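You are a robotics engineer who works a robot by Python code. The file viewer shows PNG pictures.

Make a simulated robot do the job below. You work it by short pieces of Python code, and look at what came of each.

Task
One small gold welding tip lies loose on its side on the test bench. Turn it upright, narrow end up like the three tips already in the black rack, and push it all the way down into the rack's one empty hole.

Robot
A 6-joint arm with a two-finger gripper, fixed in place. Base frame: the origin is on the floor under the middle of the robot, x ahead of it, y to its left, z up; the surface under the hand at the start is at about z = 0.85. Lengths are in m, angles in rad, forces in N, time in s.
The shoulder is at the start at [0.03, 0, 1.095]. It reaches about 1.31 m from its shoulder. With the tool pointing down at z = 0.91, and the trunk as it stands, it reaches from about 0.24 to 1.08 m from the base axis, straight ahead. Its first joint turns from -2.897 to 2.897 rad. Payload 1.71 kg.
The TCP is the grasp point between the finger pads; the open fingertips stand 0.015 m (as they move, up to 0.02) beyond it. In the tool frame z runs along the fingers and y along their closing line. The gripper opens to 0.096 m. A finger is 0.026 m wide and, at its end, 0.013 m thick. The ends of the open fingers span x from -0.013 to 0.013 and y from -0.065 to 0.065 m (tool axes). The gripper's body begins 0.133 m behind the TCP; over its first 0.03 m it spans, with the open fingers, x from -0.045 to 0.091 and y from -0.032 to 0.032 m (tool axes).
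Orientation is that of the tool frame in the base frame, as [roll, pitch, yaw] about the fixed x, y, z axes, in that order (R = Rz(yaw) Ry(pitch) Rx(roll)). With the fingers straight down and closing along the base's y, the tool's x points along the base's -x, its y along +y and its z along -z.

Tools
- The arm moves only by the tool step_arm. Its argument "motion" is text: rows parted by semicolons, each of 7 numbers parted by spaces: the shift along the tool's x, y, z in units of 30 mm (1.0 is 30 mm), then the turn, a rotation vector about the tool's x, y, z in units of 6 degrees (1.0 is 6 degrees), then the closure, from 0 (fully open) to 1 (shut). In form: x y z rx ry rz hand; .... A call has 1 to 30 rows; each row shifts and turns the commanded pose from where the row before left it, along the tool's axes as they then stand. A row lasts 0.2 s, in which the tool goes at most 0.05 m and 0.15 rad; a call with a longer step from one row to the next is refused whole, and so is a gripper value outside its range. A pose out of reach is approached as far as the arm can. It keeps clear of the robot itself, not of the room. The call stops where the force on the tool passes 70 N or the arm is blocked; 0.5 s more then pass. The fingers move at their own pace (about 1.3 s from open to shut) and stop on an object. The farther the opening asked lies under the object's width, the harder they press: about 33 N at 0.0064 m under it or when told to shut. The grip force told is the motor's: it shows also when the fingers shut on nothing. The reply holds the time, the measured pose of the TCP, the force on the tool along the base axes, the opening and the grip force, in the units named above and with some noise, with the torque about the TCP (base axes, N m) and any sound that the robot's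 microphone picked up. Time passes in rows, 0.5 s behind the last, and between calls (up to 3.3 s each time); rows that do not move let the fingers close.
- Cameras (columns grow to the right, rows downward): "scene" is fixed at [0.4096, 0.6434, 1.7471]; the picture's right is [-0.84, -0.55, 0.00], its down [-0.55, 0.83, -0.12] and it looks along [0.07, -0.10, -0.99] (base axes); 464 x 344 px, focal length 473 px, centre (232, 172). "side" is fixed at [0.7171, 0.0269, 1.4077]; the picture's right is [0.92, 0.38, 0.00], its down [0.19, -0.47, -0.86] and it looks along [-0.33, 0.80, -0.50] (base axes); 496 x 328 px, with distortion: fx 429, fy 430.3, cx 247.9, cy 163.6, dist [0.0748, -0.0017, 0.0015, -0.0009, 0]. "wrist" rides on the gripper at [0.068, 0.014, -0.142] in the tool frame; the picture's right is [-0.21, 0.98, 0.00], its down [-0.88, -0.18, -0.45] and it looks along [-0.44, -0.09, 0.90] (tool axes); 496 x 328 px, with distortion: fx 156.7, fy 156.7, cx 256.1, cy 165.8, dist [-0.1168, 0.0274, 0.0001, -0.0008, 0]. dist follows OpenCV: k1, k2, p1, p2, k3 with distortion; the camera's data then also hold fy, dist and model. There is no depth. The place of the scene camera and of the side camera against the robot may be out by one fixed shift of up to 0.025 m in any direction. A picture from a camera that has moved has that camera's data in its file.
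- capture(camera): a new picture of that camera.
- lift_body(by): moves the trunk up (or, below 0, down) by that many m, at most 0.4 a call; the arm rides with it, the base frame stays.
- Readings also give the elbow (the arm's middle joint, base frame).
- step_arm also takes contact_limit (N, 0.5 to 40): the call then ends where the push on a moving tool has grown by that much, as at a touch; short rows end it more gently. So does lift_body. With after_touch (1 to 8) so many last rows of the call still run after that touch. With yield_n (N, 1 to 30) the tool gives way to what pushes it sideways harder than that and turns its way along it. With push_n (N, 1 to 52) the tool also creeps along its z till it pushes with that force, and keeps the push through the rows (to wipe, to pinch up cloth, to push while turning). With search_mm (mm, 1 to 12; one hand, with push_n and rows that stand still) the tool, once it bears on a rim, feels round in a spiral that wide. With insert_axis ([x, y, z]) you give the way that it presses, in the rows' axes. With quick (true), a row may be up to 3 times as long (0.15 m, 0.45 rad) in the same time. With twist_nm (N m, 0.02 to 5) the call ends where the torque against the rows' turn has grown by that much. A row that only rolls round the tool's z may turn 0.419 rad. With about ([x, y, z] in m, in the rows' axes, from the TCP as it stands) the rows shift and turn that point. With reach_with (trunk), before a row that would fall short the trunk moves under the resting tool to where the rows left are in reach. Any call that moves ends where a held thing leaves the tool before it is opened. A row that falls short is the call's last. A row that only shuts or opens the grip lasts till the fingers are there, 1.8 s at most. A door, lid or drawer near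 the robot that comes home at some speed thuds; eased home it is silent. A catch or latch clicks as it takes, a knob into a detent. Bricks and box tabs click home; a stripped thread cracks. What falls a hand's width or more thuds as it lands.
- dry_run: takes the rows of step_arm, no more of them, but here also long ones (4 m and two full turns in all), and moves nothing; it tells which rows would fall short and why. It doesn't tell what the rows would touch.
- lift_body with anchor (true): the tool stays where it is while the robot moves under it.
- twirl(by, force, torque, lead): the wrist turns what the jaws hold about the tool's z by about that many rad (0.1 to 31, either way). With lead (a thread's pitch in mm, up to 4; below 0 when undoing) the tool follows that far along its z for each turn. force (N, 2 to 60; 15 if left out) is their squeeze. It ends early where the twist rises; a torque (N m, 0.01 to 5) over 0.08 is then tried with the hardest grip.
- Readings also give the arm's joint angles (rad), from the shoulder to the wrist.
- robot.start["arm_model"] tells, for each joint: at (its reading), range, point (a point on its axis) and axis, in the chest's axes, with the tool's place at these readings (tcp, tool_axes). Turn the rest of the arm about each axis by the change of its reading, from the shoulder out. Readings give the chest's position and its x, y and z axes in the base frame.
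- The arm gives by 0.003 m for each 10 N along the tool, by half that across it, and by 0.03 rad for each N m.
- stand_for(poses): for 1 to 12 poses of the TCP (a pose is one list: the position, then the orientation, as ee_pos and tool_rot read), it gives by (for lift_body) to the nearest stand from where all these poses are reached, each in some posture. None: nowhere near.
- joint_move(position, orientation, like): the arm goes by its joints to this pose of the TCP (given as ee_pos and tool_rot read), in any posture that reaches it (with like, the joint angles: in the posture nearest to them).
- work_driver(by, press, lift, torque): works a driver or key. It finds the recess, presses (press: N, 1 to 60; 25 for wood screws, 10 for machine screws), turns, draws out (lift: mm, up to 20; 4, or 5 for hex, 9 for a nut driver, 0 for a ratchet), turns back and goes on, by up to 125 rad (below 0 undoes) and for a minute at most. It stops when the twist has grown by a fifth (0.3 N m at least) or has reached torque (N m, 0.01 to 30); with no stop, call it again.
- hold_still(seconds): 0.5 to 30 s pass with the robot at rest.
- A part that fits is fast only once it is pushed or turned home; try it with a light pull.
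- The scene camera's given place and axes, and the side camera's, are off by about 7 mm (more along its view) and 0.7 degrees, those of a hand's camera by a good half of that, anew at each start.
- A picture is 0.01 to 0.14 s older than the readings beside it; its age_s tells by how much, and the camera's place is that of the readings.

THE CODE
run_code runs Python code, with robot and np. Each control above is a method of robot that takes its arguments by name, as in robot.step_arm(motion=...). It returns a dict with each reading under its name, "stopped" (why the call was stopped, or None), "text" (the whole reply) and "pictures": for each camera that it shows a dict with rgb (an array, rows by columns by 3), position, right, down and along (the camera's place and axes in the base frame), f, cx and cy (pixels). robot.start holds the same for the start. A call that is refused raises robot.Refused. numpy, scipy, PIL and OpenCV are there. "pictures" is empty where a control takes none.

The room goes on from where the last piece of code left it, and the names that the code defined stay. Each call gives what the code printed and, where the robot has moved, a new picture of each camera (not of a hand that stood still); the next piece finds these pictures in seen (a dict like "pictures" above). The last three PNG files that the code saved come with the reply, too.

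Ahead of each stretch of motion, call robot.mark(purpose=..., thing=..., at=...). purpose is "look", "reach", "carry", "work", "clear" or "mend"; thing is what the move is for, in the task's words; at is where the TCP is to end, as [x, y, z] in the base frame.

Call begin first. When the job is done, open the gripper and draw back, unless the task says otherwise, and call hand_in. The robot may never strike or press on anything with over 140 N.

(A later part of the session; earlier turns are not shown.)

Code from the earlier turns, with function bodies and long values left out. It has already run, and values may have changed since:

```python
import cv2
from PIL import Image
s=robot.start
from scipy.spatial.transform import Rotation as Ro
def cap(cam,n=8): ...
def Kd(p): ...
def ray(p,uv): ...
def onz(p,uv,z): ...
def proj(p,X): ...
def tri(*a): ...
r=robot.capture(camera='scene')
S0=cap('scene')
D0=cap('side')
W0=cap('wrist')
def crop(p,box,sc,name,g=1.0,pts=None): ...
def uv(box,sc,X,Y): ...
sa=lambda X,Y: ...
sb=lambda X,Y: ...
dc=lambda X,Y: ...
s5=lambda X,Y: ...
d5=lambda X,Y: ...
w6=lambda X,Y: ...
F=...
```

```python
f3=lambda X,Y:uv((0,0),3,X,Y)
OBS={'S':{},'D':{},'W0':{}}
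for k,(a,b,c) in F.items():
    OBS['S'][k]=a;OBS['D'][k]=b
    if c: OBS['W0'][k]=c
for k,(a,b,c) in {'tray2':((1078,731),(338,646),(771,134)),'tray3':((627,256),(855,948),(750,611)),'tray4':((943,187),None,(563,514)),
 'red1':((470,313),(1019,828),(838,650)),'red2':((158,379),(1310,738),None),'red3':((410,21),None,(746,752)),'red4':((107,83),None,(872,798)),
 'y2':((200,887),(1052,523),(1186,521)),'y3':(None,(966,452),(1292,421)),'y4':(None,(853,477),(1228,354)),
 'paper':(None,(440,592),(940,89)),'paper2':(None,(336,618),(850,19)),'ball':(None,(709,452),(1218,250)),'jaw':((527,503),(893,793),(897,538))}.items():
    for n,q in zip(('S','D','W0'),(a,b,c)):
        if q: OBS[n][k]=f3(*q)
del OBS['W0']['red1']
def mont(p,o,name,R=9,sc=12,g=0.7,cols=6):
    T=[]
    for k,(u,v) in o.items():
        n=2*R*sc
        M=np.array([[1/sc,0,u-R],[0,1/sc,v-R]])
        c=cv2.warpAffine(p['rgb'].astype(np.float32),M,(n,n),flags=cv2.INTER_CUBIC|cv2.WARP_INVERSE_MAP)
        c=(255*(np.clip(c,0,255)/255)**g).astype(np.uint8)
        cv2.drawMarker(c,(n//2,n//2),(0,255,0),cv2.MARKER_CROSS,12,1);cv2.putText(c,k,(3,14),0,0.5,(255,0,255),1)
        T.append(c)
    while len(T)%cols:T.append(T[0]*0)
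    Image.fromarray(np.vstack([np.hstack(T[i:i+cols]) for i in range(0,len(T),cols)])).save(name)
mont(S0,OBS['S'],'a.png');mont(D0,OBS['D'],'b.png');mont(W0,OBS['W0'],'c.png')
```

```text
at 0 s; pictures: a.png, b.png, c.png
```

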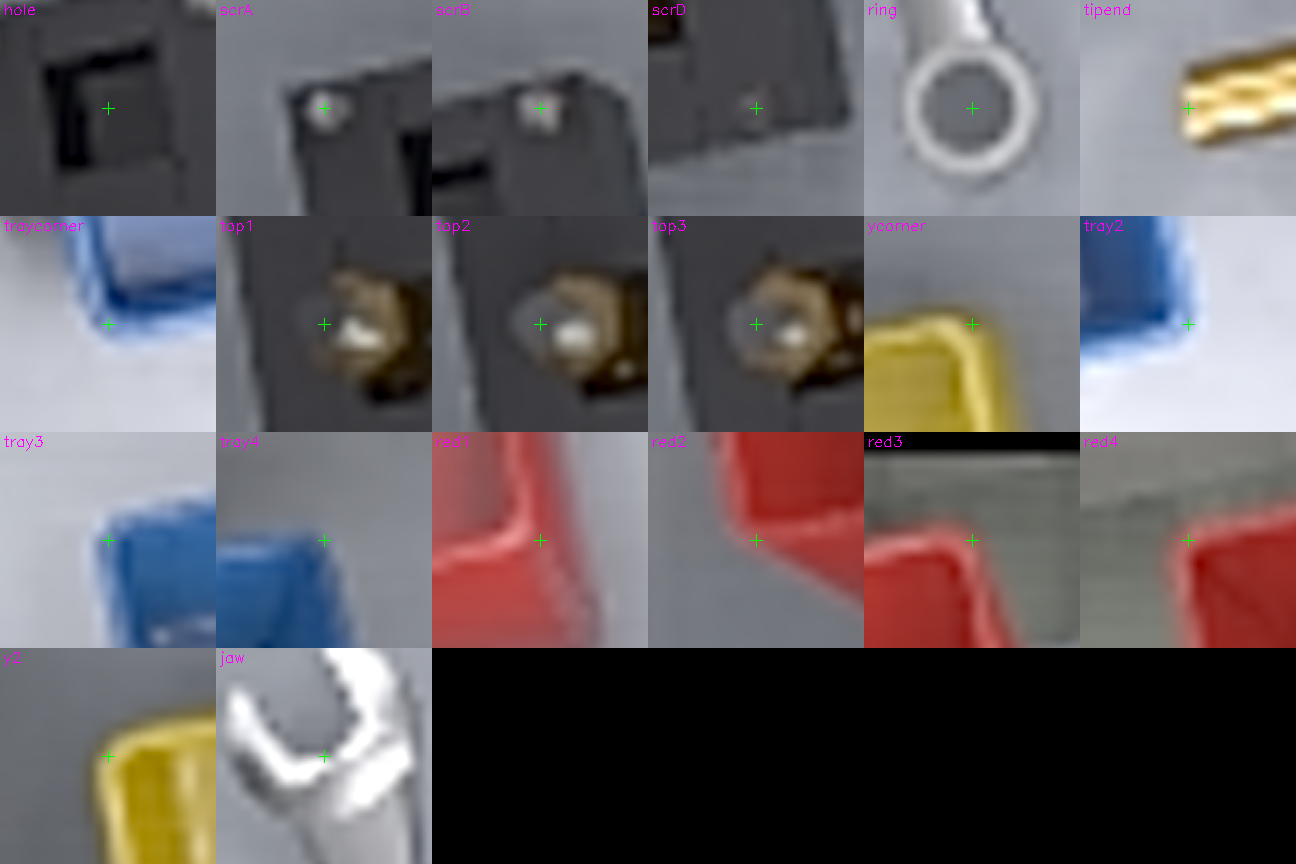

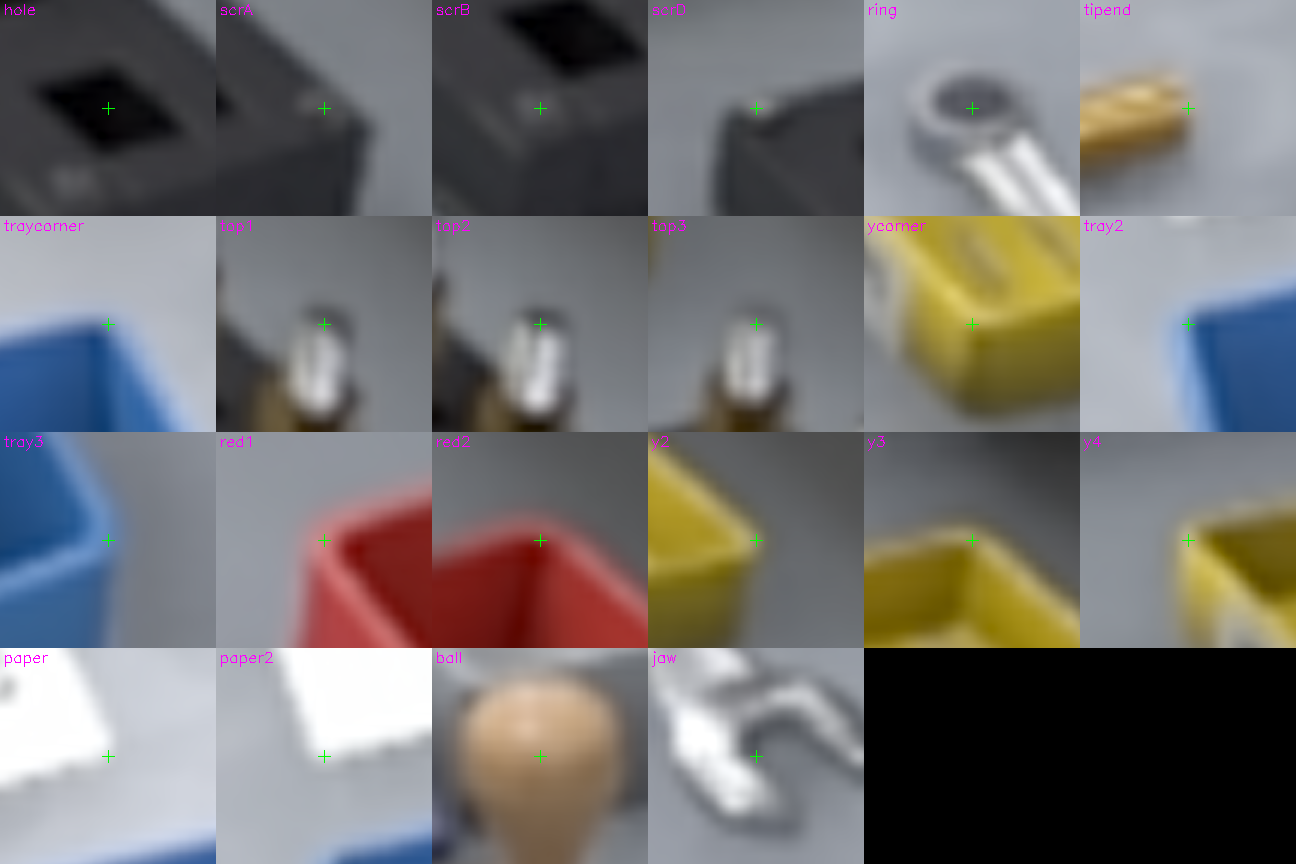

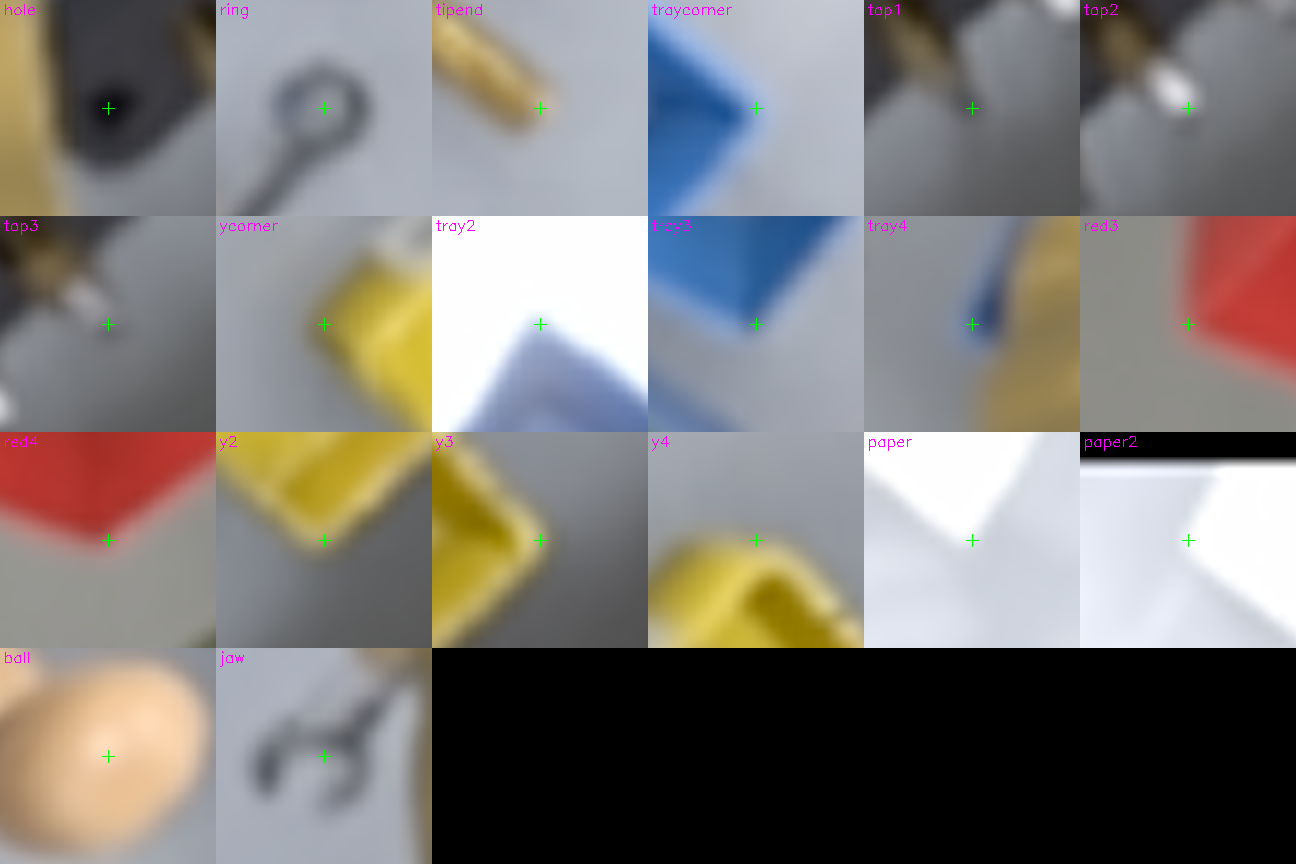

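```python
from scipy.optimize import least_squares
def adj(c,k,dx,dy): u,v=OBS[c][k];OBS[c][k]=(u+dx/12,v+dy/12)
adj('S','ring',-3,-1);adj('S','red1',-18,-5);adj('S','red2',-16,-6);adj('S','tray2',-5,3);adj('S','tray3',0,-8);adj('S','red3',-8,-3);adj('S','red4',-5,-4);adj('S','traycorner',0,4);adj('S','ycorner',-2,4);adj('S','y2',0,-3);adj('S','tipend',-2,-1)
adj('D','ring',-2,-8);adj('D','scrA',-5,-3);adj('D','tray3',-4,0);adj('D','red2',0,-14);adj('D','tray2',-12,-3);adj('D','traycorner',2,-5);adj('D','paper',8,0);adj('D','paper2',-8,8);adj('D','y2',-4,3);adj('D','y4',3,-8);adj('D','red1',-3,0);adj('D','ball',0,-5)
adj('W0','ring',-3,0);adj('W0','tipend',-5,3);adj('W0','ycorner',30,12);adj('W0','tray3',-5,5);adj('W0','y3',-6,0);adj('W0','y2',-3,-3);adj('W0','y4',10,18);adj('W0','paper',-3,7);adj('W0','paper2',-5,6);adj('W0','ball',20,-10);adj('W0','top2',5,3)
for c in OBS: OBS[c].pop('jaw',None)
def Rm(rpy): return Ro.from_euler('xyz',rpy).as_matrix()
PIC={'S':S0,'D':D0,'W0':W0}
POSE={'W0':(np.array(s['ee_pos']),Rm(s['tool_rot']))}
# tool-fixed observations: (cam, pose key, tool point, uv, sigma px)
TO=[('D','W0',[0,-.057,.008],uv((85,0),7,346,1078),1.5),('D','W0',[0,.057,.008],uv((85,0),7,645,858),1.5),('S','W0',[0,.057,.008],uv((275,140),12,243,730),1.5)]
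def corr(p,d):
    q=dict(p);A=np.array([p['right'],p['down'],p['along']]).T
    U,_,Vt=np.linalg.svd(A);A=U@Vt
    q['position']=p['position']+A@d[:3];B=A@Ro.from_rotvec(d[3:6]).as_matrix()
    q['right'],q['down'],q['along']=B.T;return q
LEVEL=[['traycorner','tray2','tray3','tray4'],['red1','red2','red3','red4'],['ycorner','y2','y3','y4'],['top1','top2','top3'],['scrA','scrB','scrD'],['paper','paper2']]
EXTRA=[]
def ci(c): return {'S':0,'D':1,'W':2}[c[0]]
def BA():
    global CAL,PT,CP
    names=sorted({k for c in OBS for k in OBS[c] if sum(k in OBS[e] for e in OBS)>1})
    X0=[tri(*[(PIC[c],OBS[c][k]) for c in OBS if k in OBS[c]])[0] for k in names]
    def res(x,show=False):
        d=x[:18].reshape(3,6);P=dict(zip(names,x[18:].reshape(-1,3)));r=[]
        C={c:corr(PIC[c],d[ci(c)]) for c in PIC}
        for c in OBS:
            ks=[k for k in OBS[c] if k in P]
            e=proj(C[c],np.array([P[k] for k in ks]))-np.array([OBS[c][k] for k in ks]);r+=list(e.ravel()/0.5)
            if show: print(c,'rms',np.sqrt((e**2).mean()),{k:np.round(q,1).tolist() for k,q in zip(ks,e) if np.abs(q).max()>0.8})
        for c,pk,tp,u,sg in TO:
            t,R=POSE[pk];e=proj(C[c],t+R@np.array(tp))[0]-u;r+=list(e/sg)
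            if show: print('tool',c,pk,e)
        r+=list(d[0,:3]/.012)+list(d[1,:3]/.012)+list(d[2,:3]/.003)+list(d[0,3:]/.009)+list(d[1,3:]/.009)+list(d[2,3:]/.006)
        for g in LEVEL:
            z=np.array([P[k][2] for k in g]);r+=list((z-z.mean())/.0007)
        r.append((P['paper'][2]-.85)/.005); r.append((P['tipend'][2]-P['paper'][2]-.006)/.001)
        for f in EXTRA: r+=list(f(P,C,d))
        return np.array(r)
    o=least_squares(res,np.r_[np.zeros(18),np.ravel(X0)],loss='soft_l1',f_scale=2,x_scale=0.01)
    res(o.x,True);CAL=o.x[:18].reshape(3,6);PT=dict(zip(names,o.x[18:].reshape(-1,3)));CP={c:corr(PIC[c],CAL[ci(c)]) for c in PIC}
    sd=np.sqrt(np.diag(np.linalg.inv(o.jac.T@o.jac)))
    print(CAL);print(sd[:18].reshape(3,6))
    for k,e in zip(names,sd[18:].reshape(-1,3)):print(k,PT[k],e)
BA()
```

```text
S rms 0.15419195861458138 {}
D rms 0.26647663573061037 {}
W0 rms 0.3618273988438158 {'ycorner': [0.3, 1.3]}
tool D W0 [0.101  0.5167]
tool D W0 [ 0.2553 -0.4858]
tool S W0 [-0.1713 -0.1575]
[[ 0.0026 -0.0095  0.013   0.0012 -0.0031  0.0071]
 [-0.0034  0.013   0.0015 -0.0036 -0.0041  0.0015]
 [ 0.0015  0.0022 -0.0016 -0.      0.0005 -0.0028]]
[[0.0046 0.0046 0.0064 0.0063 0.0059 0.0047]
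 [0.0037 0.0033 0.0068 0.0043 0.0047 0.0037]
 [0.0019 0.0022 0.0021 0.0036 0.004  0.0044]]
ball [0.3405 0.8409 0.9043] [0.0024 0.0049 0.0043]
hole [0.7125 0.7073 0.8696] [0.0041 0.0034 0.0037]
paper [0.2027 0.6599 0.846 ] [0.0026 0.0028 0.0035]
paper2 [0.1505 0.6016 0.846 ] [0.0029 0.0026 0.0035]
red1 [0.6558 0.5187 0.9133] [0.0034 0.0024 0.0031]
red2 [0.7878 0.6521 0.9134] [0.0048 0.0032 0.0031]
red3 [0.7878 0.3858 0.9134] [0.0049 0.0032 0.0032]
red4 [0.9202 0.519  0.9134] [0.0062 0.0033 0.0032]
ring [0.4603 0.6861 0.8525] [0.0022 0.0029 0.0038]
scrA [0.7358 0.7105 0.8714] [0.0044 0.0035 0.0037]
scrB [0.71   0.6846 0.8714] [0.0041 0.0032 0.0036]
scrD [0.6084 0.7845 0.8715] [0.0034 0.0038 0.0037]
tipend [0.4193 0.7004 0.8517] [0.0021 0.0029 0.0035]
top1 [0.6876 0.7329 0.909 ] [0.0039 0.0034 0.0033]
top2 [0.6625 0.758  0.9092] [0.0037 0.0035 0.0033]
top3 [0.6374 0.7822 0.909 ] [0.0035 0.0037 0.0033]
tray2 [0.2184 0.5306 0.8933] [0.0023 0.002  0.003 ]
tray3 [0.5983 0.4318 0.8935] [0.003  0.0023 0.003 ]
tray4 [0.4581 0.2911 0.8933] [0.0023 0.0032 0.0031]
traycorner [0.3575 0.6708 0.8934] [0.0019 0.0026 0.003 ]
y2 [0.6047 0.8913 0.8672] [0.0035 0.0049 0.004 ]
y3 [0.5142 0.9823 0.8667] [0.0033 0.0059 0.004 ]
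y4 [0.4401 0.9048 0.867 ] [0.0027 0.005  0.004 ]
ycorner [0.5272 0.8142 0.8666] [0.0028 0.004  0.0039]
at 0 s; pictures: none, as the robot has not moved
```

```python
def report():
    global E,H,ax,WALL
    zt=PT['tipend'][2]
    E=onz(CP['S'],sa(271,428),zt);H=onz(CP['S'],sa(678,346),zt);N=onz(CP['S'],sa(790,323),zt)
    ax=(E-H)/np.linalg.norm(E-H)
    print('end',E,'hexend',H,'len',np.linalg.norm(E-H),np.linalg.norm(E-N),'az',np.degrees(np.arctan2(ax[1],ax[0])))
    w=PT['tray3']-PT['traycorner'];w[2]=0;w/=np.linalg.norm(w);n=np.array([-w[1],w[0],0])
    print('wall normal',n,'end to wall centre',(E-PT['traycorner'])@n, 'outer',(E-onz(CP['S'],sa(787,323),PT['tray3'][2]))@n)
report()
for X,Y in [(640,652),(718,626),(790,692),(708,715)]: print(onz(CP['D'],dc(X,Y),PT['hole'][2]))
for X,Y in [(210,192),(304,174),(322,267),(226,282)]: print(onz(CP['S'],sb(X,Y),PT['hole'][2]))
am=s['arm_model'];print(am)
```

```text
end [0.4189 0.7004 0.8517] hexend [0.3846 0.6671 0.8517] len 0.047760451727028946 0.06093214243498248 az 44.17225189251766
wall normal [0.7045 0.7097 0.    ] end to wall centre 0.06425228888235987 outer 0.06017069857533884
[0.7019 0.7075 0.8696]
[0.7122 0.7189 0.8696]
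[0.7244 0.7068 0.8696]
[0.7135 0.6962 0.8696]
[0.7247 0.7075 0.8696]
[0.712  0.6953 0.8696]
[0.6992 0.7076 0.8696]
[0.7125 0.7195 0.8696]
{'at': [-1.0006, 0.16546, 0.0, 2.06263, -0.01257, 1.55998, 1.00077], 'range': [[-2.86234, 2.86234], [-0.90757, 1.46608], [0.0, 0.0], [0.48869, 2.9147], [-2.86234, 2.86234], [-2.00713, 2.00713], [-3.00197, 3.00197]], 'point': [[0.0157, -0.0001, -0.1774], [0.0129, -0.0001, 0.0006], [0.0239, 0.0207, 0.1485], [0.0496, 0.0691, 0.4936], [0.2722, 0.411, 0.2795], [0.3262, 0.4952, 0.2804], [0.3283, 0.4954, 0.2154]], 'axis': [[0.0156, 0.0001, -0.9999], [0.0, 0.0, 0.0], [0.0, 0.0, 0.0], [0.0, 0.0, 0.0], [0.5397, 0.8418, 0.0085], [-0.8415, 0.5397, -0.0257], [0.032, 0.0023, -0.9995]], 'slides': [False, False, False, False, False, False, False], 'tcp': [0.3342, 0.4958, 0.0285], 'tool_axes': [[-0.9995, 0.0001, -0.032], [0.0, 1.0, 0.0023], [0.032, 0.0023, -0.9995]]}
at 0 s; pictures: none, as the robot has not moved
```

```python
from scipy.spatial.transform import Slerp
Z=np.array([0,0,1.])
def Rgrasp(az,th):
    a=np.array([np.cos(az),np.sin(az),0]);z=a*np.sin(th)-Z*np.cos(th);x=-a*np.cos(th)-Z*np.sin(th);return np.array([x,np.cross(z,x),z]).T
def Rins(az,th):
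    u=np.array([np.cos(az),np.sin(az),0]);z=u*np.cos(th)-Z*np.sin(th);x=Z*np.cos(th)+u*np.sin(th);return np.array([x,np.cross(z,x),z]).T
def rows(p,R,path):
    out=[]
    for q,Q,g in path:
        d=R.T@(q-p)/.03;w=np.degrees(Ro.from_matrix(R.T@Q).as_rotvec())/6
        out.append(' '.join('%.4f'%v for v in (*d,*w,g)));p,R=q,Q
    return '; '.join(out)
def sl(R0,R1,t): return R0@Ro.from_rotvec(t*Ro.from_matrix(R0.T@R1).as_rotvec()).as_matrix()
ss=lambda t:t*t*(3-2*t)
AX=np.array(am['axis']);h=np.cross(-AX[0],AX[4]);h/=np.linalg.norm(h);AX[1]=h;AX[3]=h
CH=np.array(s['chest axes']).T;CHp=np.array(s['chest position'])
def FK(q,full=False):
    P=np.array(am['point']+[am['tcp']]);A=AX.copy();R=np.array(am['tool_axes']).T
    for i in (0,1,3,4,5,6):
        M=Ro.from_rotvec(A[i]*(q[i]-am['at'][i])).as_matrix();P[i+1:]=(P[i+1:]-P[i])@M.T+P[i];A[i+1:]=A[i+1:]@M.T;R=M@R
    P=P@CH.T+CHp
    return (P,CH@R,A@CH.T) if full else (P[-1],CH@R)
def IK(p,R,q0):
    def f(x):
        a,B=FK(np.insert(x,2,0));return np.r_[a-p,.2*Ro.from_matrix(B.T@R).as_rotvec()]
    return np.insert(least_squares(f,np.delete(q0,2)).x,2,0)
TH=np.radians(15);AZ=np.arctan2(ax[1],ax[0]);Rg=Rgrasp(AZ,TH)
G=E-ax*.0355-Rg[:,2]*.017
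qg=IK(G,Rg,np.array(am['at']));print(G,qg)
p0,R0=POSE['W0']
for psi in (15,20,25):
    Ri=Rins(np.radians(45-psi),TH);I=PT['hole']+Z*(.0355-.02)-Ri[:,2]*.017
    q=qg;print(psi,np.degrees(Ro.from_matrix(Rg.T@Ri).magnitude()))
    path=[]
    for t in np.linspace(0,1,11):
        pp=G+(I-G)*t+Z*.08;RR=sl(Rg,Ri,t);q=IK(pp,RR,q);path.append((pp,RR,0))
        if psi==20:print(t,q,FK(q,1)[0][5],RR[:,2])
    q=IK(I,Ri,q);print('final',q,FK(q,1)[0][3:6],FK(q,1)[2][4])
    print(robot.dry_run(motion=rows(p0,R0,[(G+Z*.06,Rg,0),(G,Rg,0)]+path+[(I,Ri,0)]))['text'])
```

```text
[0.3902 0.6726 0.8681] [-1.105   0.6518  0.      1.9337 -0.1033  0.9679  0.3826]
15 169.99151246988023
final [-0.8983  0.9348  0.      1.8044 -2.1144  0.4262 -0.8832] [[0.2789 0.3151 1.3921]
 [0.4332 0.509  1.0036]
 [0.4875 0.5773 0.9547]] [ 0.543   0.6825 -0.4891]
would fall short: row 1, 2, 3, 4, 5, 6, 7, 8, 9, 10, 11, 12, 13, 14 (row 1: the arm would meet the robot's body; short by 0.219 m and 0.698 rad; another posture of the arm reaches the last pose; with reach_with the robot looks for a place from which the rows are in reach)
20 166.47495003013393
0.0 [-1.105   0.5476  0.      1.9173 -0.0961  1.0879  0.3686] [0.3435 0.6272 1.1916] [ 0.1856  0.1803 -0.9659]
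0.1 [-1.1147  0.6003  0.      1.8314 -0.2377  1.1946  0.1818] [0.3518 0.6597 1.1921] [ 0.2746  0.0625 -0.9595]
0.2 [-1.1259  0.6501  0.      1.765  -0.3866  1.2603 -0.0125] [0.3553 0.6861 1.1851] [ 0.3827 -0.0315 -0.9233]
0.30000000000000004 [-1.1351  0.694   0.      1.7213 -0.5411  1.2825 -0.2089] [0.3562 0.7046 1.1713] [ 0.5011 -0.0937 -0.8603]
0.4 [-1.139   0.7302  0.      1.7013 -0.6986  1.2611 -0.4004] [0.357  0.7137 1.1522] [ 0.6197 -0.1189 -0.7758]
0.5 [-1.1348  0.7583  0.      1.7031 -0.8578  1.1993 -0.5808] [0.3603 0.713  1.1294] [ 0.7286 -0.105  -0.6769]
0.6000000000000001 [-1.1199  0.779   0.      1.7218 -1.0193  1.1026 -0.7454] [0.3683 0.7027 1.105 ] [ 0.8187 -0.0532 -0.5718]
0.7000000000000001 [-1.0921  0.7939  0.      1.7504 -1.1863  0.9773 -0.8918] [0.383  0.6839 1.0813] [ 0.8824  0.0323 -0.4694]
0.8 [-1.05    0.8052  0.      1.7804 -1.3639  0.8292 -1.0186] [0.4057 0.6584 1.0605] [ 0.9144  0.1441 -0.3783]
0.9 [-0.9939  0.815   0.      1.8027 -1.5588  0.6634 -1.1229] [0.4371 0.6287 1.0445] [ 0.912   0.2731 -0.3061]
1.0 [-0.9261  0.8252  0.      1.8081 -1.7834  0.4838 -1.1943] [0.477  0.5974 1.0347] [ 0.8754  0.4082 -0.2588]
final [-0.9261  0.9465  0.      1.7787 -1.9458  0.5105 -1.0097] [[0.2722 0.3247 1.3874]
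 [0.4243 0.5271 1.0024]
 [0.477  0.5974 0.9547]] [ 0.5279  0.7027 -0.4769]
would fall short: row 1, 2, 3, 4, 5, 6, 7, 8, 9, 10, 11, 12, 13, 14 (row 1: the arm would meet the robot's body; short by 0.219 m and 0.698 rad; another posture of the arm reaches the last pose; with reach_with the robot looks for a place from which the rows are in reach)
25 162.97151176647668
final [-0.9518  0.9613  0.      1.7465 -1.8167  0.6003 -1.099 ] [[0.2662 0.3343 1.3813]
 [0.4169 0.546  1.0009]
 [0.4684 0.6184 0.9547]] [ 0.5144  0.7228 -0.4615]
would fall short: row 1, 2, 3, 4, 5, 6, 7, 8, 9, 10, 11, 12, 13, 14 (row 1: the arm would meet the robot's body; short by 0.219 m and 0.698 rad; another posture of the arm reaches the last pose; with reach_with the robot looks for a place from which the rows are in reach)
at 0 s; pictures: scene, wrist, side
```

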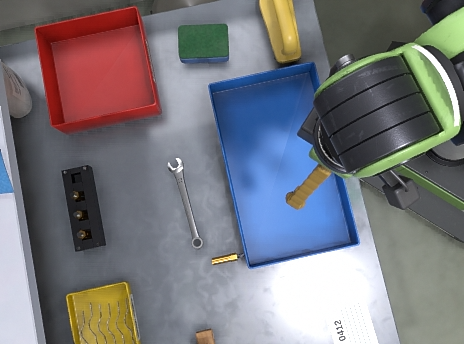

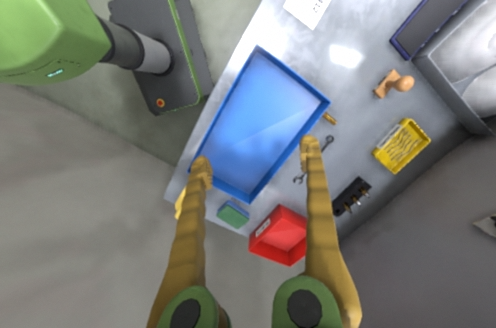

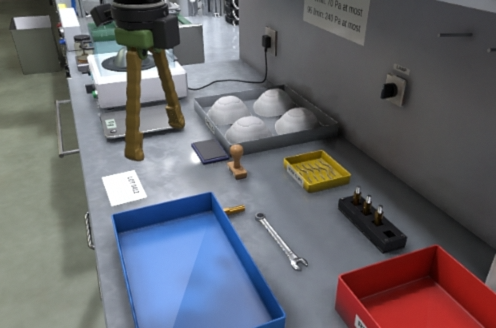

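```python
q0=np.array(am['at'])
def dr(path,p=None,R=None):
    return robot.dry_run(motion=rows(p0 if p is None else p,R0 if R is None else R,path))['text']
Hv=G+Z*.06
print('rot only',dr([(p0,Rg,0)]))
print('shift only',dr([(Hv,R0,0)]))
print('fine',dr([(p0+(Hv-p0)*t,sl(R0,Rg,t),.6) for t in np.linspace(0,1,11)[1:]]))
for j in (0,1,3,4,5,6):
    for d in (-.2,.2):
        q=q0.copy();q[j]+=d;a,B=FK(q);print(j,d,dr([(a,B,0)]))
rpy=lambda R:Ro.from_matrix(R).as_euler('xyz').tolist()
Ri=Rins(np.radians(25),TH);I=PT['hole']+Z*(.0355-.02)-Ri[:,2]*.017
print(robot.stand_for(poses=[G.tolist()+rpy(Rg),I.tolist()+rpy(Ri)])['text'])
```

```text
rot only every row is in reach
shift only would fall short: row 1 (row 1: the arm would meet the robot's body; short by 0.228 m and 0.0 rad; another posture of the arm reaches the last pose; with reach_with the robot looks for a place from which the rows are in reach)
fine would fall short: row 2, 3, 4, 5, 6, 7, 8, 9, 10 (row 2: the arm would meet the robot's body; short by 0.014 m and 0.052 rad; another posture of the arm reaches the last pose; with reach_with the robot looks for a place from which the rows are in reach)
0 -0.2 would fall short: row 1 (row 1: the arm would meet the robot's body; short by 0.052 m and 0.087 rad; the last pose is in reach with the trunk moved by 0.05 m; with reach_with the robot looks for a place from which the rows are in reach)
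0 0.2 every row is in reach
1 -0.2 every row is in reach
1 0.2 would fall short: row 1 (row 1: the arm would meet the robot's body; short by 0.081 m and 0.122 rad; another posture of the arm reaches the last pose; with reach_with the robot looks for a place from which the rows are in reach)
3 -0.2 every row is in reach
3 0.2 every row is in reach
4 -0.2 every row is in reach
4 0.2 every row is in reach
5 -0.2 every row is in reach
5 0.2 every row is in reach
6 -0.2 every row is in reach
6 0.2 every row is in reach
by: 0.0
at 0 s; pictures: scene, wrist, side
```

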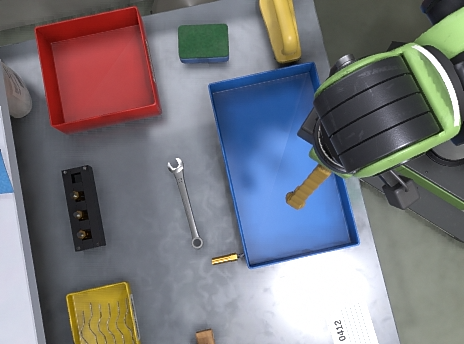

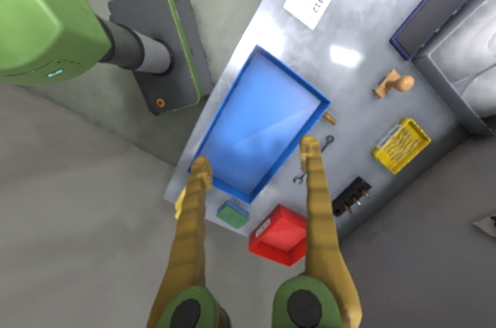

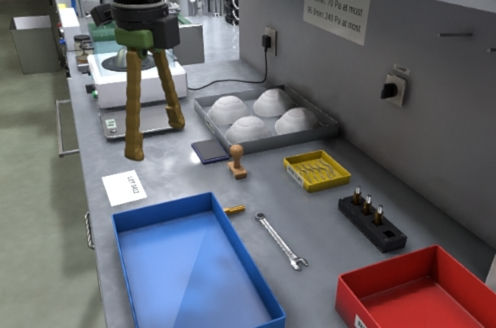

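```python
import time
qh=IK(Hv,Rg,qg);print(q0,qh)
def jpath(qs,n=5):
    out=[]
    for a,b in zip(qs[:-1],qs[1:]):
        for t in np.linspace(0,1,n+1)[1:]: out.append((*FK(a+(b-a)*t),0))
    return out
for j1 in (-.95,-.9,-.8,-.6,-.3):
    a=q0.copy();a[0]=j1;b=qh.copy();b[0]=j1
    t=time.time();print(j1,dr(jpath([q0,a,b,qh],8)),time.time()-t)
```

```text
[-1.0006  0.1655  0.      2.0626 -0.0126  1.56    1.0008] [-1.105   0.5722  0.      1.9236 -0.0977  1.0571  0.372 ]
-0.95 would fall short: row 10, 11, 12, 13, 14, 15, 16, 17, 18, 19, 20, 21, 22, 23, 24 (row 10: the arm would meet the robot's body; short by 0.02 m and 0.052 rad; another posture of the arm reaches the last pose; with reach_with the robot looks for a place from which the rows are in reach) 0.7279539108276367
-0.9 would fall short: row 10, 11, 12, 13, 14, 15, 16, 17, 18, 19, 20, 21, 22, 23, 24 (row 10: the arm would meet the robot's body; short by 0.023 m and 0.07 rad; another posture of the arm reaches the last pose; with reach_with the robot looks for a place from which the rows are in reach) 0.7843098640441895
-0.8 would fall short: row 10, 11, 12, 13, 14, 15, 16, 17, 18, 19, 20, 21, 22, 23, 24 (row 10: the arm would meet the robot's body; short by 0.032 m and 0.087 rad; another posture of the arm reaches the last pose; with reach_with the robot looks for a place from which the rows are in reach) 0.8235371112823486
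-0.6 every row is in reach 0.25331854820251465
-0.3 every row is in reach 0.2648639678955078
at 0 s; pictures: scene, wrist, side
```

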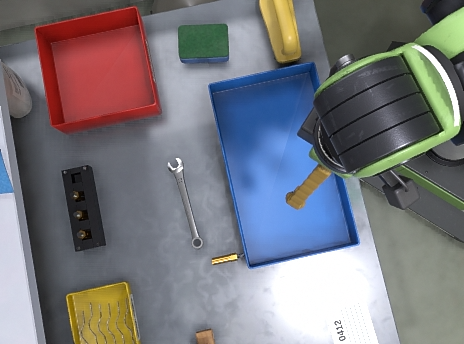

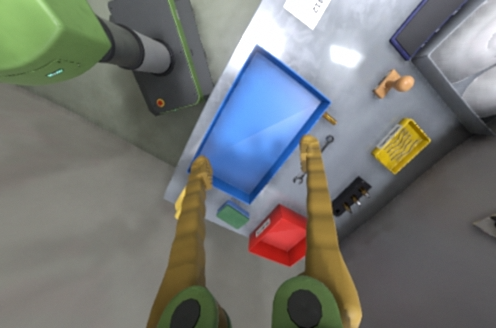

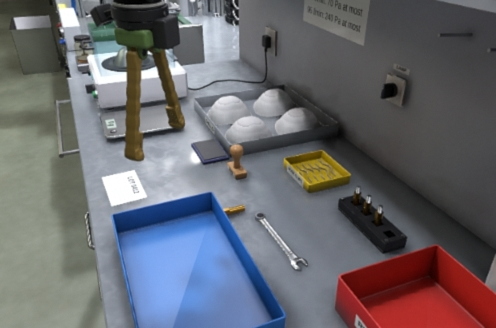

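```python
import re
def first(t):
    m=re.search(r'\(row (\d+): ([^;]*);',t);return (int(m.group(1)),m.group(2)) if m else None
for j4 in (2.06,1.7,2.3):
  for j2 in (.2,.25,.3,.35,.4,.45,.5,.55):
    a=q0.copy();a[0]=-.45;b=a.copy();b[1]=j2;b[3]=j4;c=b.copy();c[0]=-1.25
    f=first(dr(jpath([q0,a,b],4)+jpath([b,c],20)))
    print(j4,j2,None if f is None else (round(-.45-.04*(f[0]-8),2),f[1]))
```

```text
2.06 0.2 None
2.06 0.25 (-0.73, "the arm would meet the robot's body")
2.06 0.3 None
2.06 0.35 None
2.06 0.4 None
2.06 0.45 None
2.06 0.5 None
2.06 0.55 None
1.7 0.2 (-1.01, "the arm would meet the robot's body")
1.7 0.25 (-0.77, "the arm would meet the robot's body")
1.7 0.3 (-0.77, "the arm would meet the robot's body")
1.7 0.35 None
1.7 0.4 None
1.7 0.45 None
1.7 0.5 None
1.7 0.55 None
2.3 0.2 (-0.73, "the arm would meet the robot's body")
2.3 0.25 None
2.3 0.3 None
2.3 0.35 None
2.3 0.4 None
2.3 0.45 (-0.45, 'joint 5 at its end (1 is at the shoulder)')
2.3 0.5 (-0.45, 'joint 5 at its end (1 is at the shoulder)')
2.3 0.55 (-0.45, 'joint 5 at its end (1 is at the shoulder)')
at 0 s; pictures: scene, wrist, side
```

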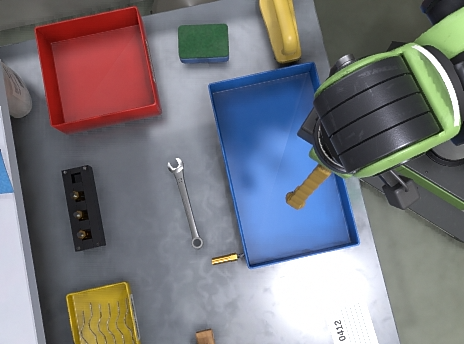

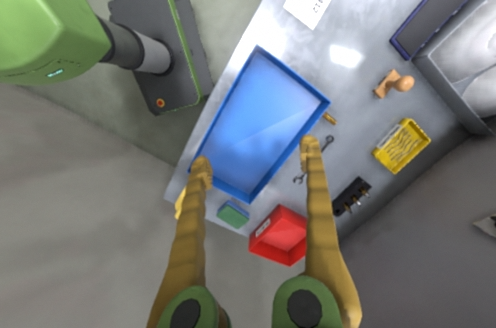

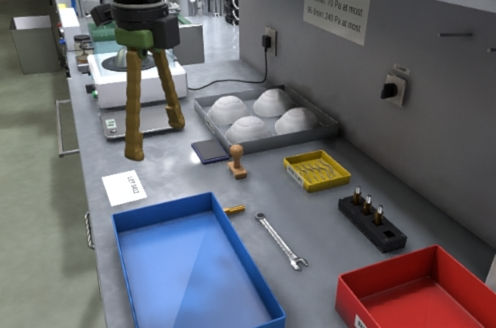

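```python
for j4 in (1.6,1.9,2.06,2.2,2.3):
  o=[]
  for j1 in (-.65,-.7,-.75,-.85,-1.0,-1.1,-1.2,-1.3,-1.45):
    a=q0.copy();a[1]=.1;b=a.copy();b[0]=j1;b[3]=j4;b[5]=1.56-(j4-2.06);c=b.copy();c[1]=.4;c[5]-=.3
    f=first(dr(jpath([q0,a,b],3)+jpath([b,c],15)))
    o.append((j1,None if f is None else round(.1+.02*(f[0]-6),2)))
  print(j4,o)
```

```text
1.6 [(-0.65, None), (-0.7, None), (-0.75, 0.26), (-0.85, 0.26), (-1.0, 0.08), (-1.1, 0.06), (-1.2, 0.06), (-1.3, 0.06), (-1.45, 0.06)]
1.9 [(-0.65, None), (-0.7, None), (-0.75, 0.24), (-0.85, 0.26), (-1.0, 0.28), (-1.1, 0.08), (-1.2, 0.08), (-1.3, 0.06), (-1.45, 0.06)]
2.06 [(-0.65, None), (-0.7, None), (-0.75, 0.24), (-0.85, 0.24), (-1.0, 0.26), (-1.1, 0.14), (-1.2, 0.1), (-1.3, 0.08), (-1.45, 0.08)]
2.2 [(-0.65, None), (-0.7, None), (-0.75, 0.22), (-0.85, 0.22), (-1.0, 0.24), (-1.1, None), (-1.2, None), (-1.3, None), (-1.45, 0.22)]
2.3 [(-0.65, None), (-0.7, None), (-0.75, 0.2), (-0.85, 0.2), (-1.0, 0.22), (-1.1, None), (-1.2, None), (-1.3, None), (-1.45, 0.2)]
at 0 s; pictures: scene, wrist, side
```

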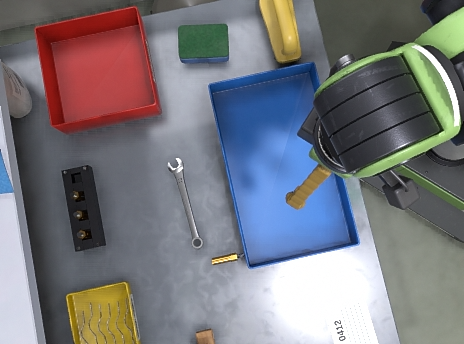

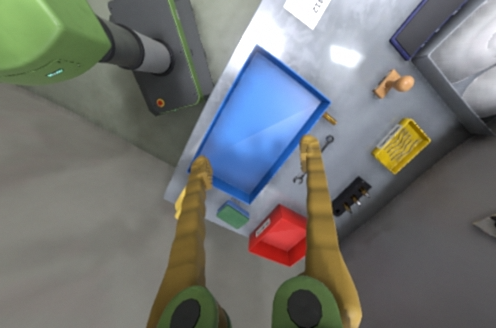

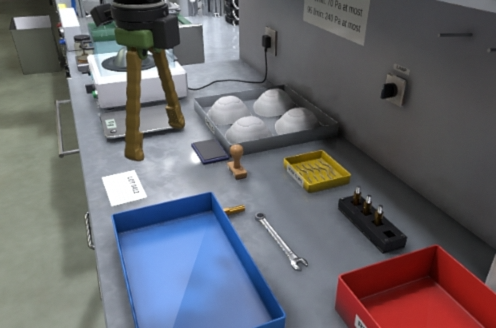

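```python
Hv=G+Z*.07+ax*.006
def bez(P,t):
    P=[np.array(p) for p in P]
    while len(P)>1:P=[a+(b-a)*t for a,b in zip(P[:-1],P[1:])]
    return P[0]
def appr(c1,c2,n=18):
    return [(bez([p0,c1,c2,Hv],ss(t)),sl(R0,Rg,ss(t)),.66*min(1,t*1.2)) for t in np.linspace(0,1,n+1)[1:]]
rad=np.array([np.cos(1.),np.sin(1.),0]);lf=np.cross(Z,rad)
for dz in (.10,.15):
 for l in (0.04,.08,.12,.16):
  o=[]
  for r_ in (0,-.04,-.08,-.12):
    c1=p0+lf*l+rad*r_-Z*dz;c2=Hv+Z*.06-rad*.05
    pa=appr(c1,c2);L=np.linalg.norm(np.diff([p0]+[x[0] for x in pa],axis=0),axis=1).sum()
    f=first(dr(pa));o.append((r_,round(float(L),3),f and f[0]))
  print(dz,l,o)
print(np.linalg.norm(Hv-p0))
```

```text
0.1 0.04 [(0, 0.265, 6), (-0.04, 0.278, 7), (-0.08, 0.295, 8), (-0.12, 0.316, None)]
0.1 0.08 [(0, 0.271, 6), (-0.04, 0.284, 7), (-0.08, 0.301, None), (-0.12, 0.322, None)]
0.1 0.12 [(0, 0.281, 6), (-0.04, 0.295, None), (-0.08, 0.311, None), (-0.12, 0.332, None)]
0.1 0.16 [(0, 0.296, None), (-0.04, 0.309, None), (-0.08, 0.325, None), (-0.12, 0.345, None)]
0.15 0.04 [(0, 0.274, 5), (-0.04, 0.288, 6), (-0.08, 0.305, 7), (-0.12, 0.326, 8)]
0.15 0.08 [(0, 0.278, 5), (-0.04, 0.292, 6), (-0.08, 0.31, 7), (-0.12, 0.33, None)]
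0.15 0.12 [(0, 0.287, 5), (-0.04, 0.301, 6), (-0.08, 0.318, None), (-0.12, 0.339, None)]
0.15 0.16 [(0, 0.299, 5), (-0.04, 0.314, None), (-0.08, 0.331, None), (-0.12, 0.35, None)]
0.25228499250854347
at 0 s; pictures: scene, wrist, side
```

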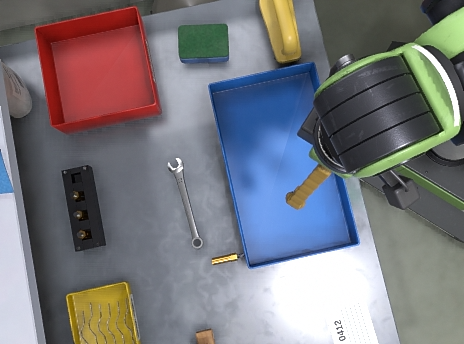

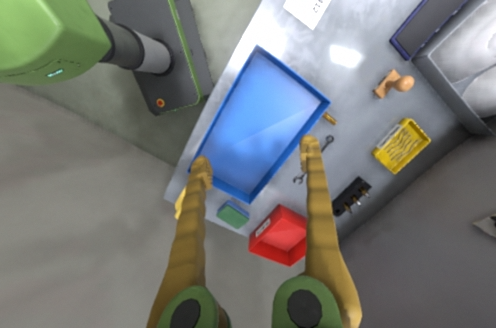

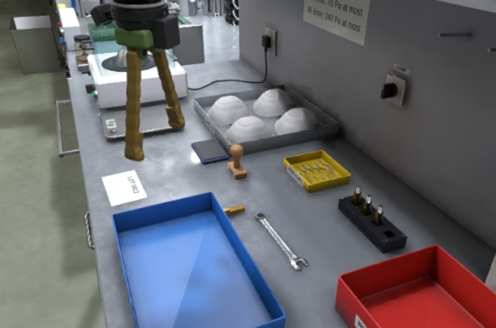

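```python
c1=p0+lf*.14-rad*.06-Z*.1;c2=Hv+Z*.06-rad*.05
pa=appr(c1,c2,16)
rest=[(G,Rg,0)]+[(G+(I-G)*t+Z*.08,sl(Rg,Ri,t),0) for t in np.linspace(0,1,9)]+[(I,Ri,0)]
t=dr(pa+rest);print(t)
def state(r): return np.array(r['ee_pos']),Rm(r['tool_rot'])
if 'every row' in t:
    robot.mark(purpose='reach',thing='gold welding tip',at=Hv.tolist())
    r=robot.step_arm(motion=rows(p0,R0,pa));print(r['text'])
    p1,R1=state(r);print(p1-Hv,Ro.from_matrix(Rg.T@R1).as_rotvec())
    W1=cap('wrist');S1=cap('scene');D1=cap('side')
    crop(W1,(0,0,496,328),3,'a.png',.8);crop(D1,(170,90,300,240),7,'b.png',.7);crop(S1,(160,190,320,320),7,'c.png',.8)
```

```text
every row is in reach
time: 4.3
ee_pos: [0.3947, 0.6746, 0.9386]
tool_rot: [3.139, 0.262, -2.374]
wrist_force: [-0.7, 0.1, 1.1]
torque: [0.0, -0.02, 0.01]
finger_gap: 0.0317
gripper_force: 0.1
joint angles: [-1.127, 0.574, 0.0, 2.358, -0.106, 1.318, 0.372]
elbow: [0.1451, 0.2459, 1.5134]
joints allow a turn about the tool's z of: [2.618, -3.316]
trunk travel left (down, up): [-0.262, 0.128]
chest position: [0.016, 0.001, 1.0952]
chest axes: [[0.9999, 0.0, -0.0156], [0.0, 1.0, -0.0001], [0.0156, 0.0001, 0.9999]]
[ 0.0002 -0.0022  0.0005] [-0.0017 -0.0002  0.0032]
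at 4 s; pictures: scene, wrist, side, a.png, b.png, c.png
```

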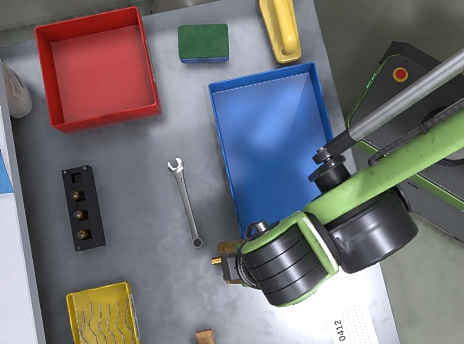

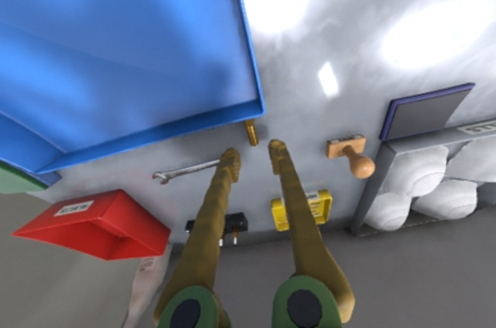

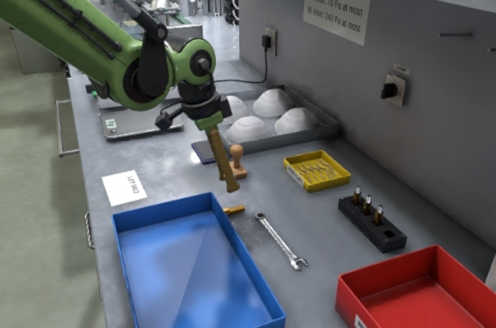

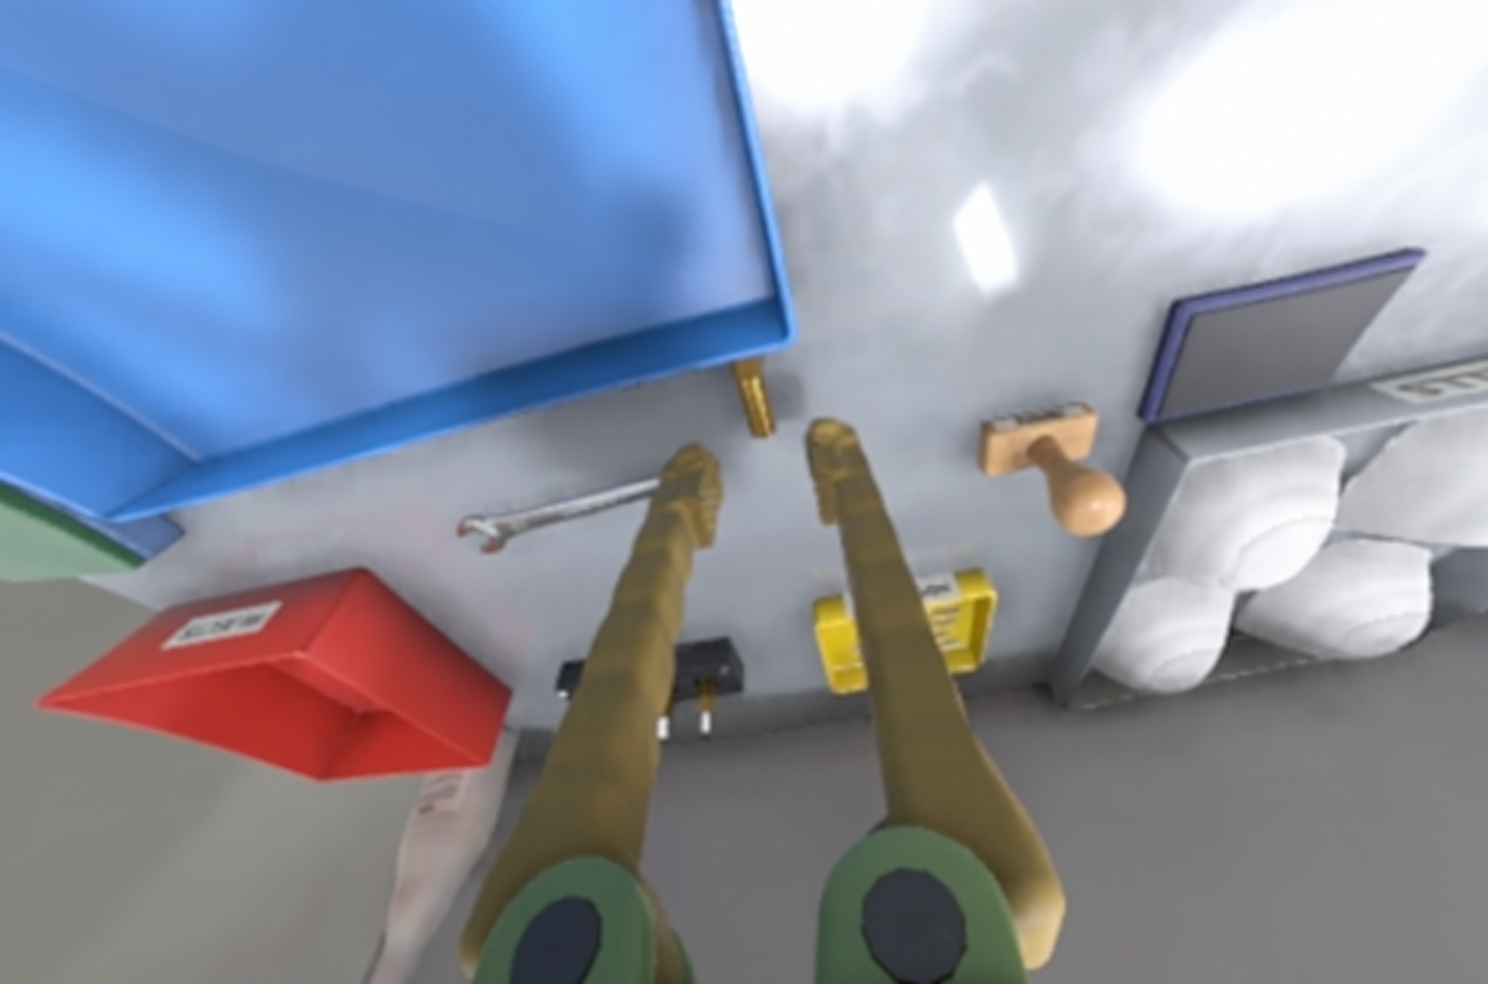

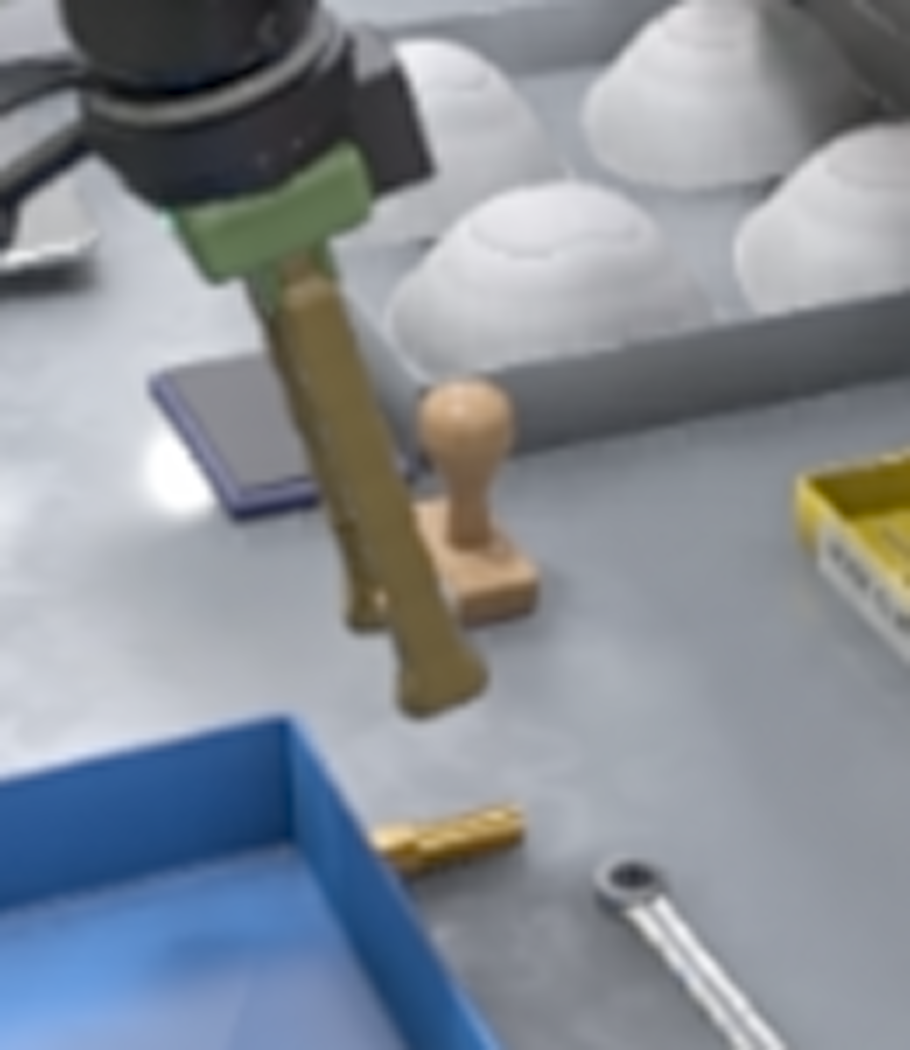

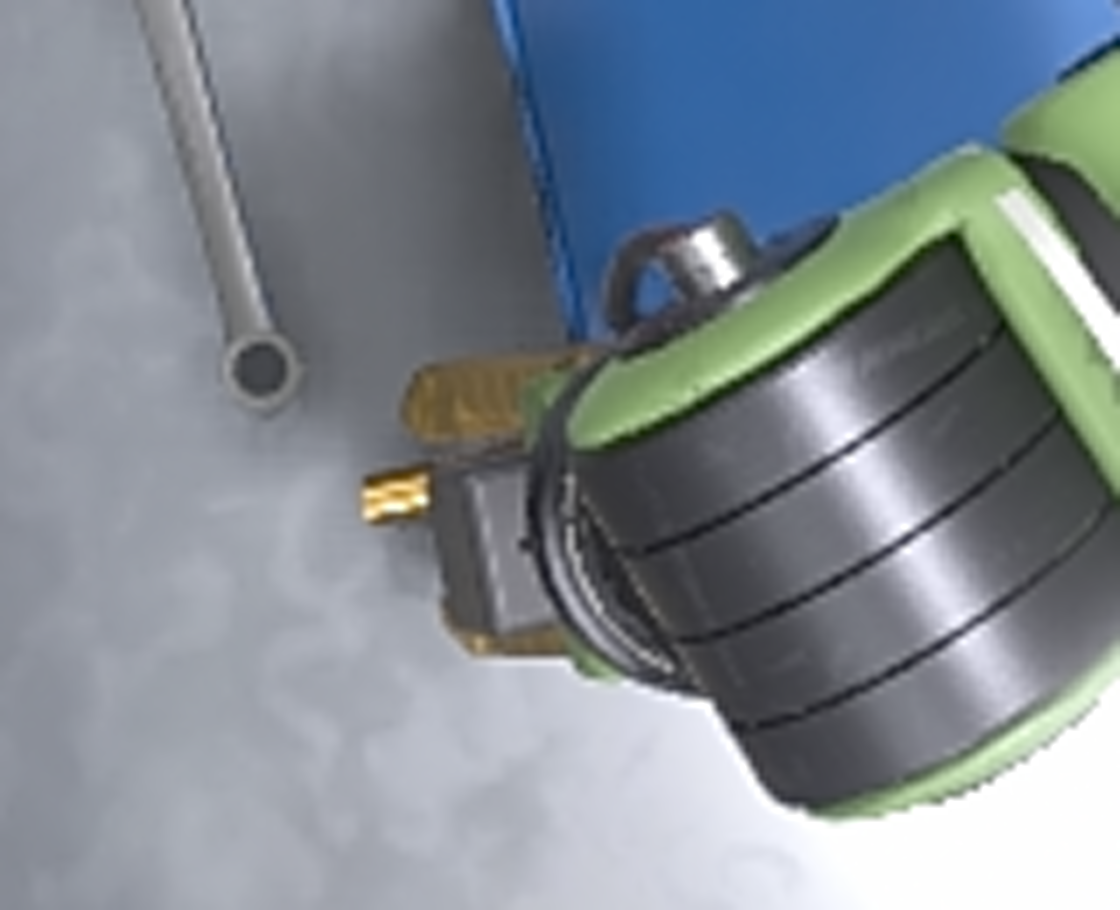

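```python
PIC['W1']=W1;POSE['W1']=(p1,R1)
Wc=corr(W1,CAL[2])
OBS['W1']={k:tuple(proj(Wc,PT[k])[0]) for k in ('tipend','traycorner','tray3','red1','red2','red3','red4','ball','top2','top3','y2','y3','y4','ycorner')}
mont(W1,OBS['W1'],'a.png',cols=5)
wc=p1-R1[:,2]*.252;rd=np.array([np.cos(1.127),np.sin(1.127),0])
crop(D1,(40,0,250,140),6,'b.png',.6,pts=proj(CP['D'],[wc,wc-rd*.1,wc-rd*.1-Z*.06,wc-rd*.05-Z*.05]))
crop(S1,(200,120,464,320),5,'c.png',.7,pts=proj(CP['S'],[wc,wc-rd*.1]))
print(wc)
```

```text
[0.3482 0.6288 1.182 ]
at 4 s; pictures: a.png, b.png, c.png
```

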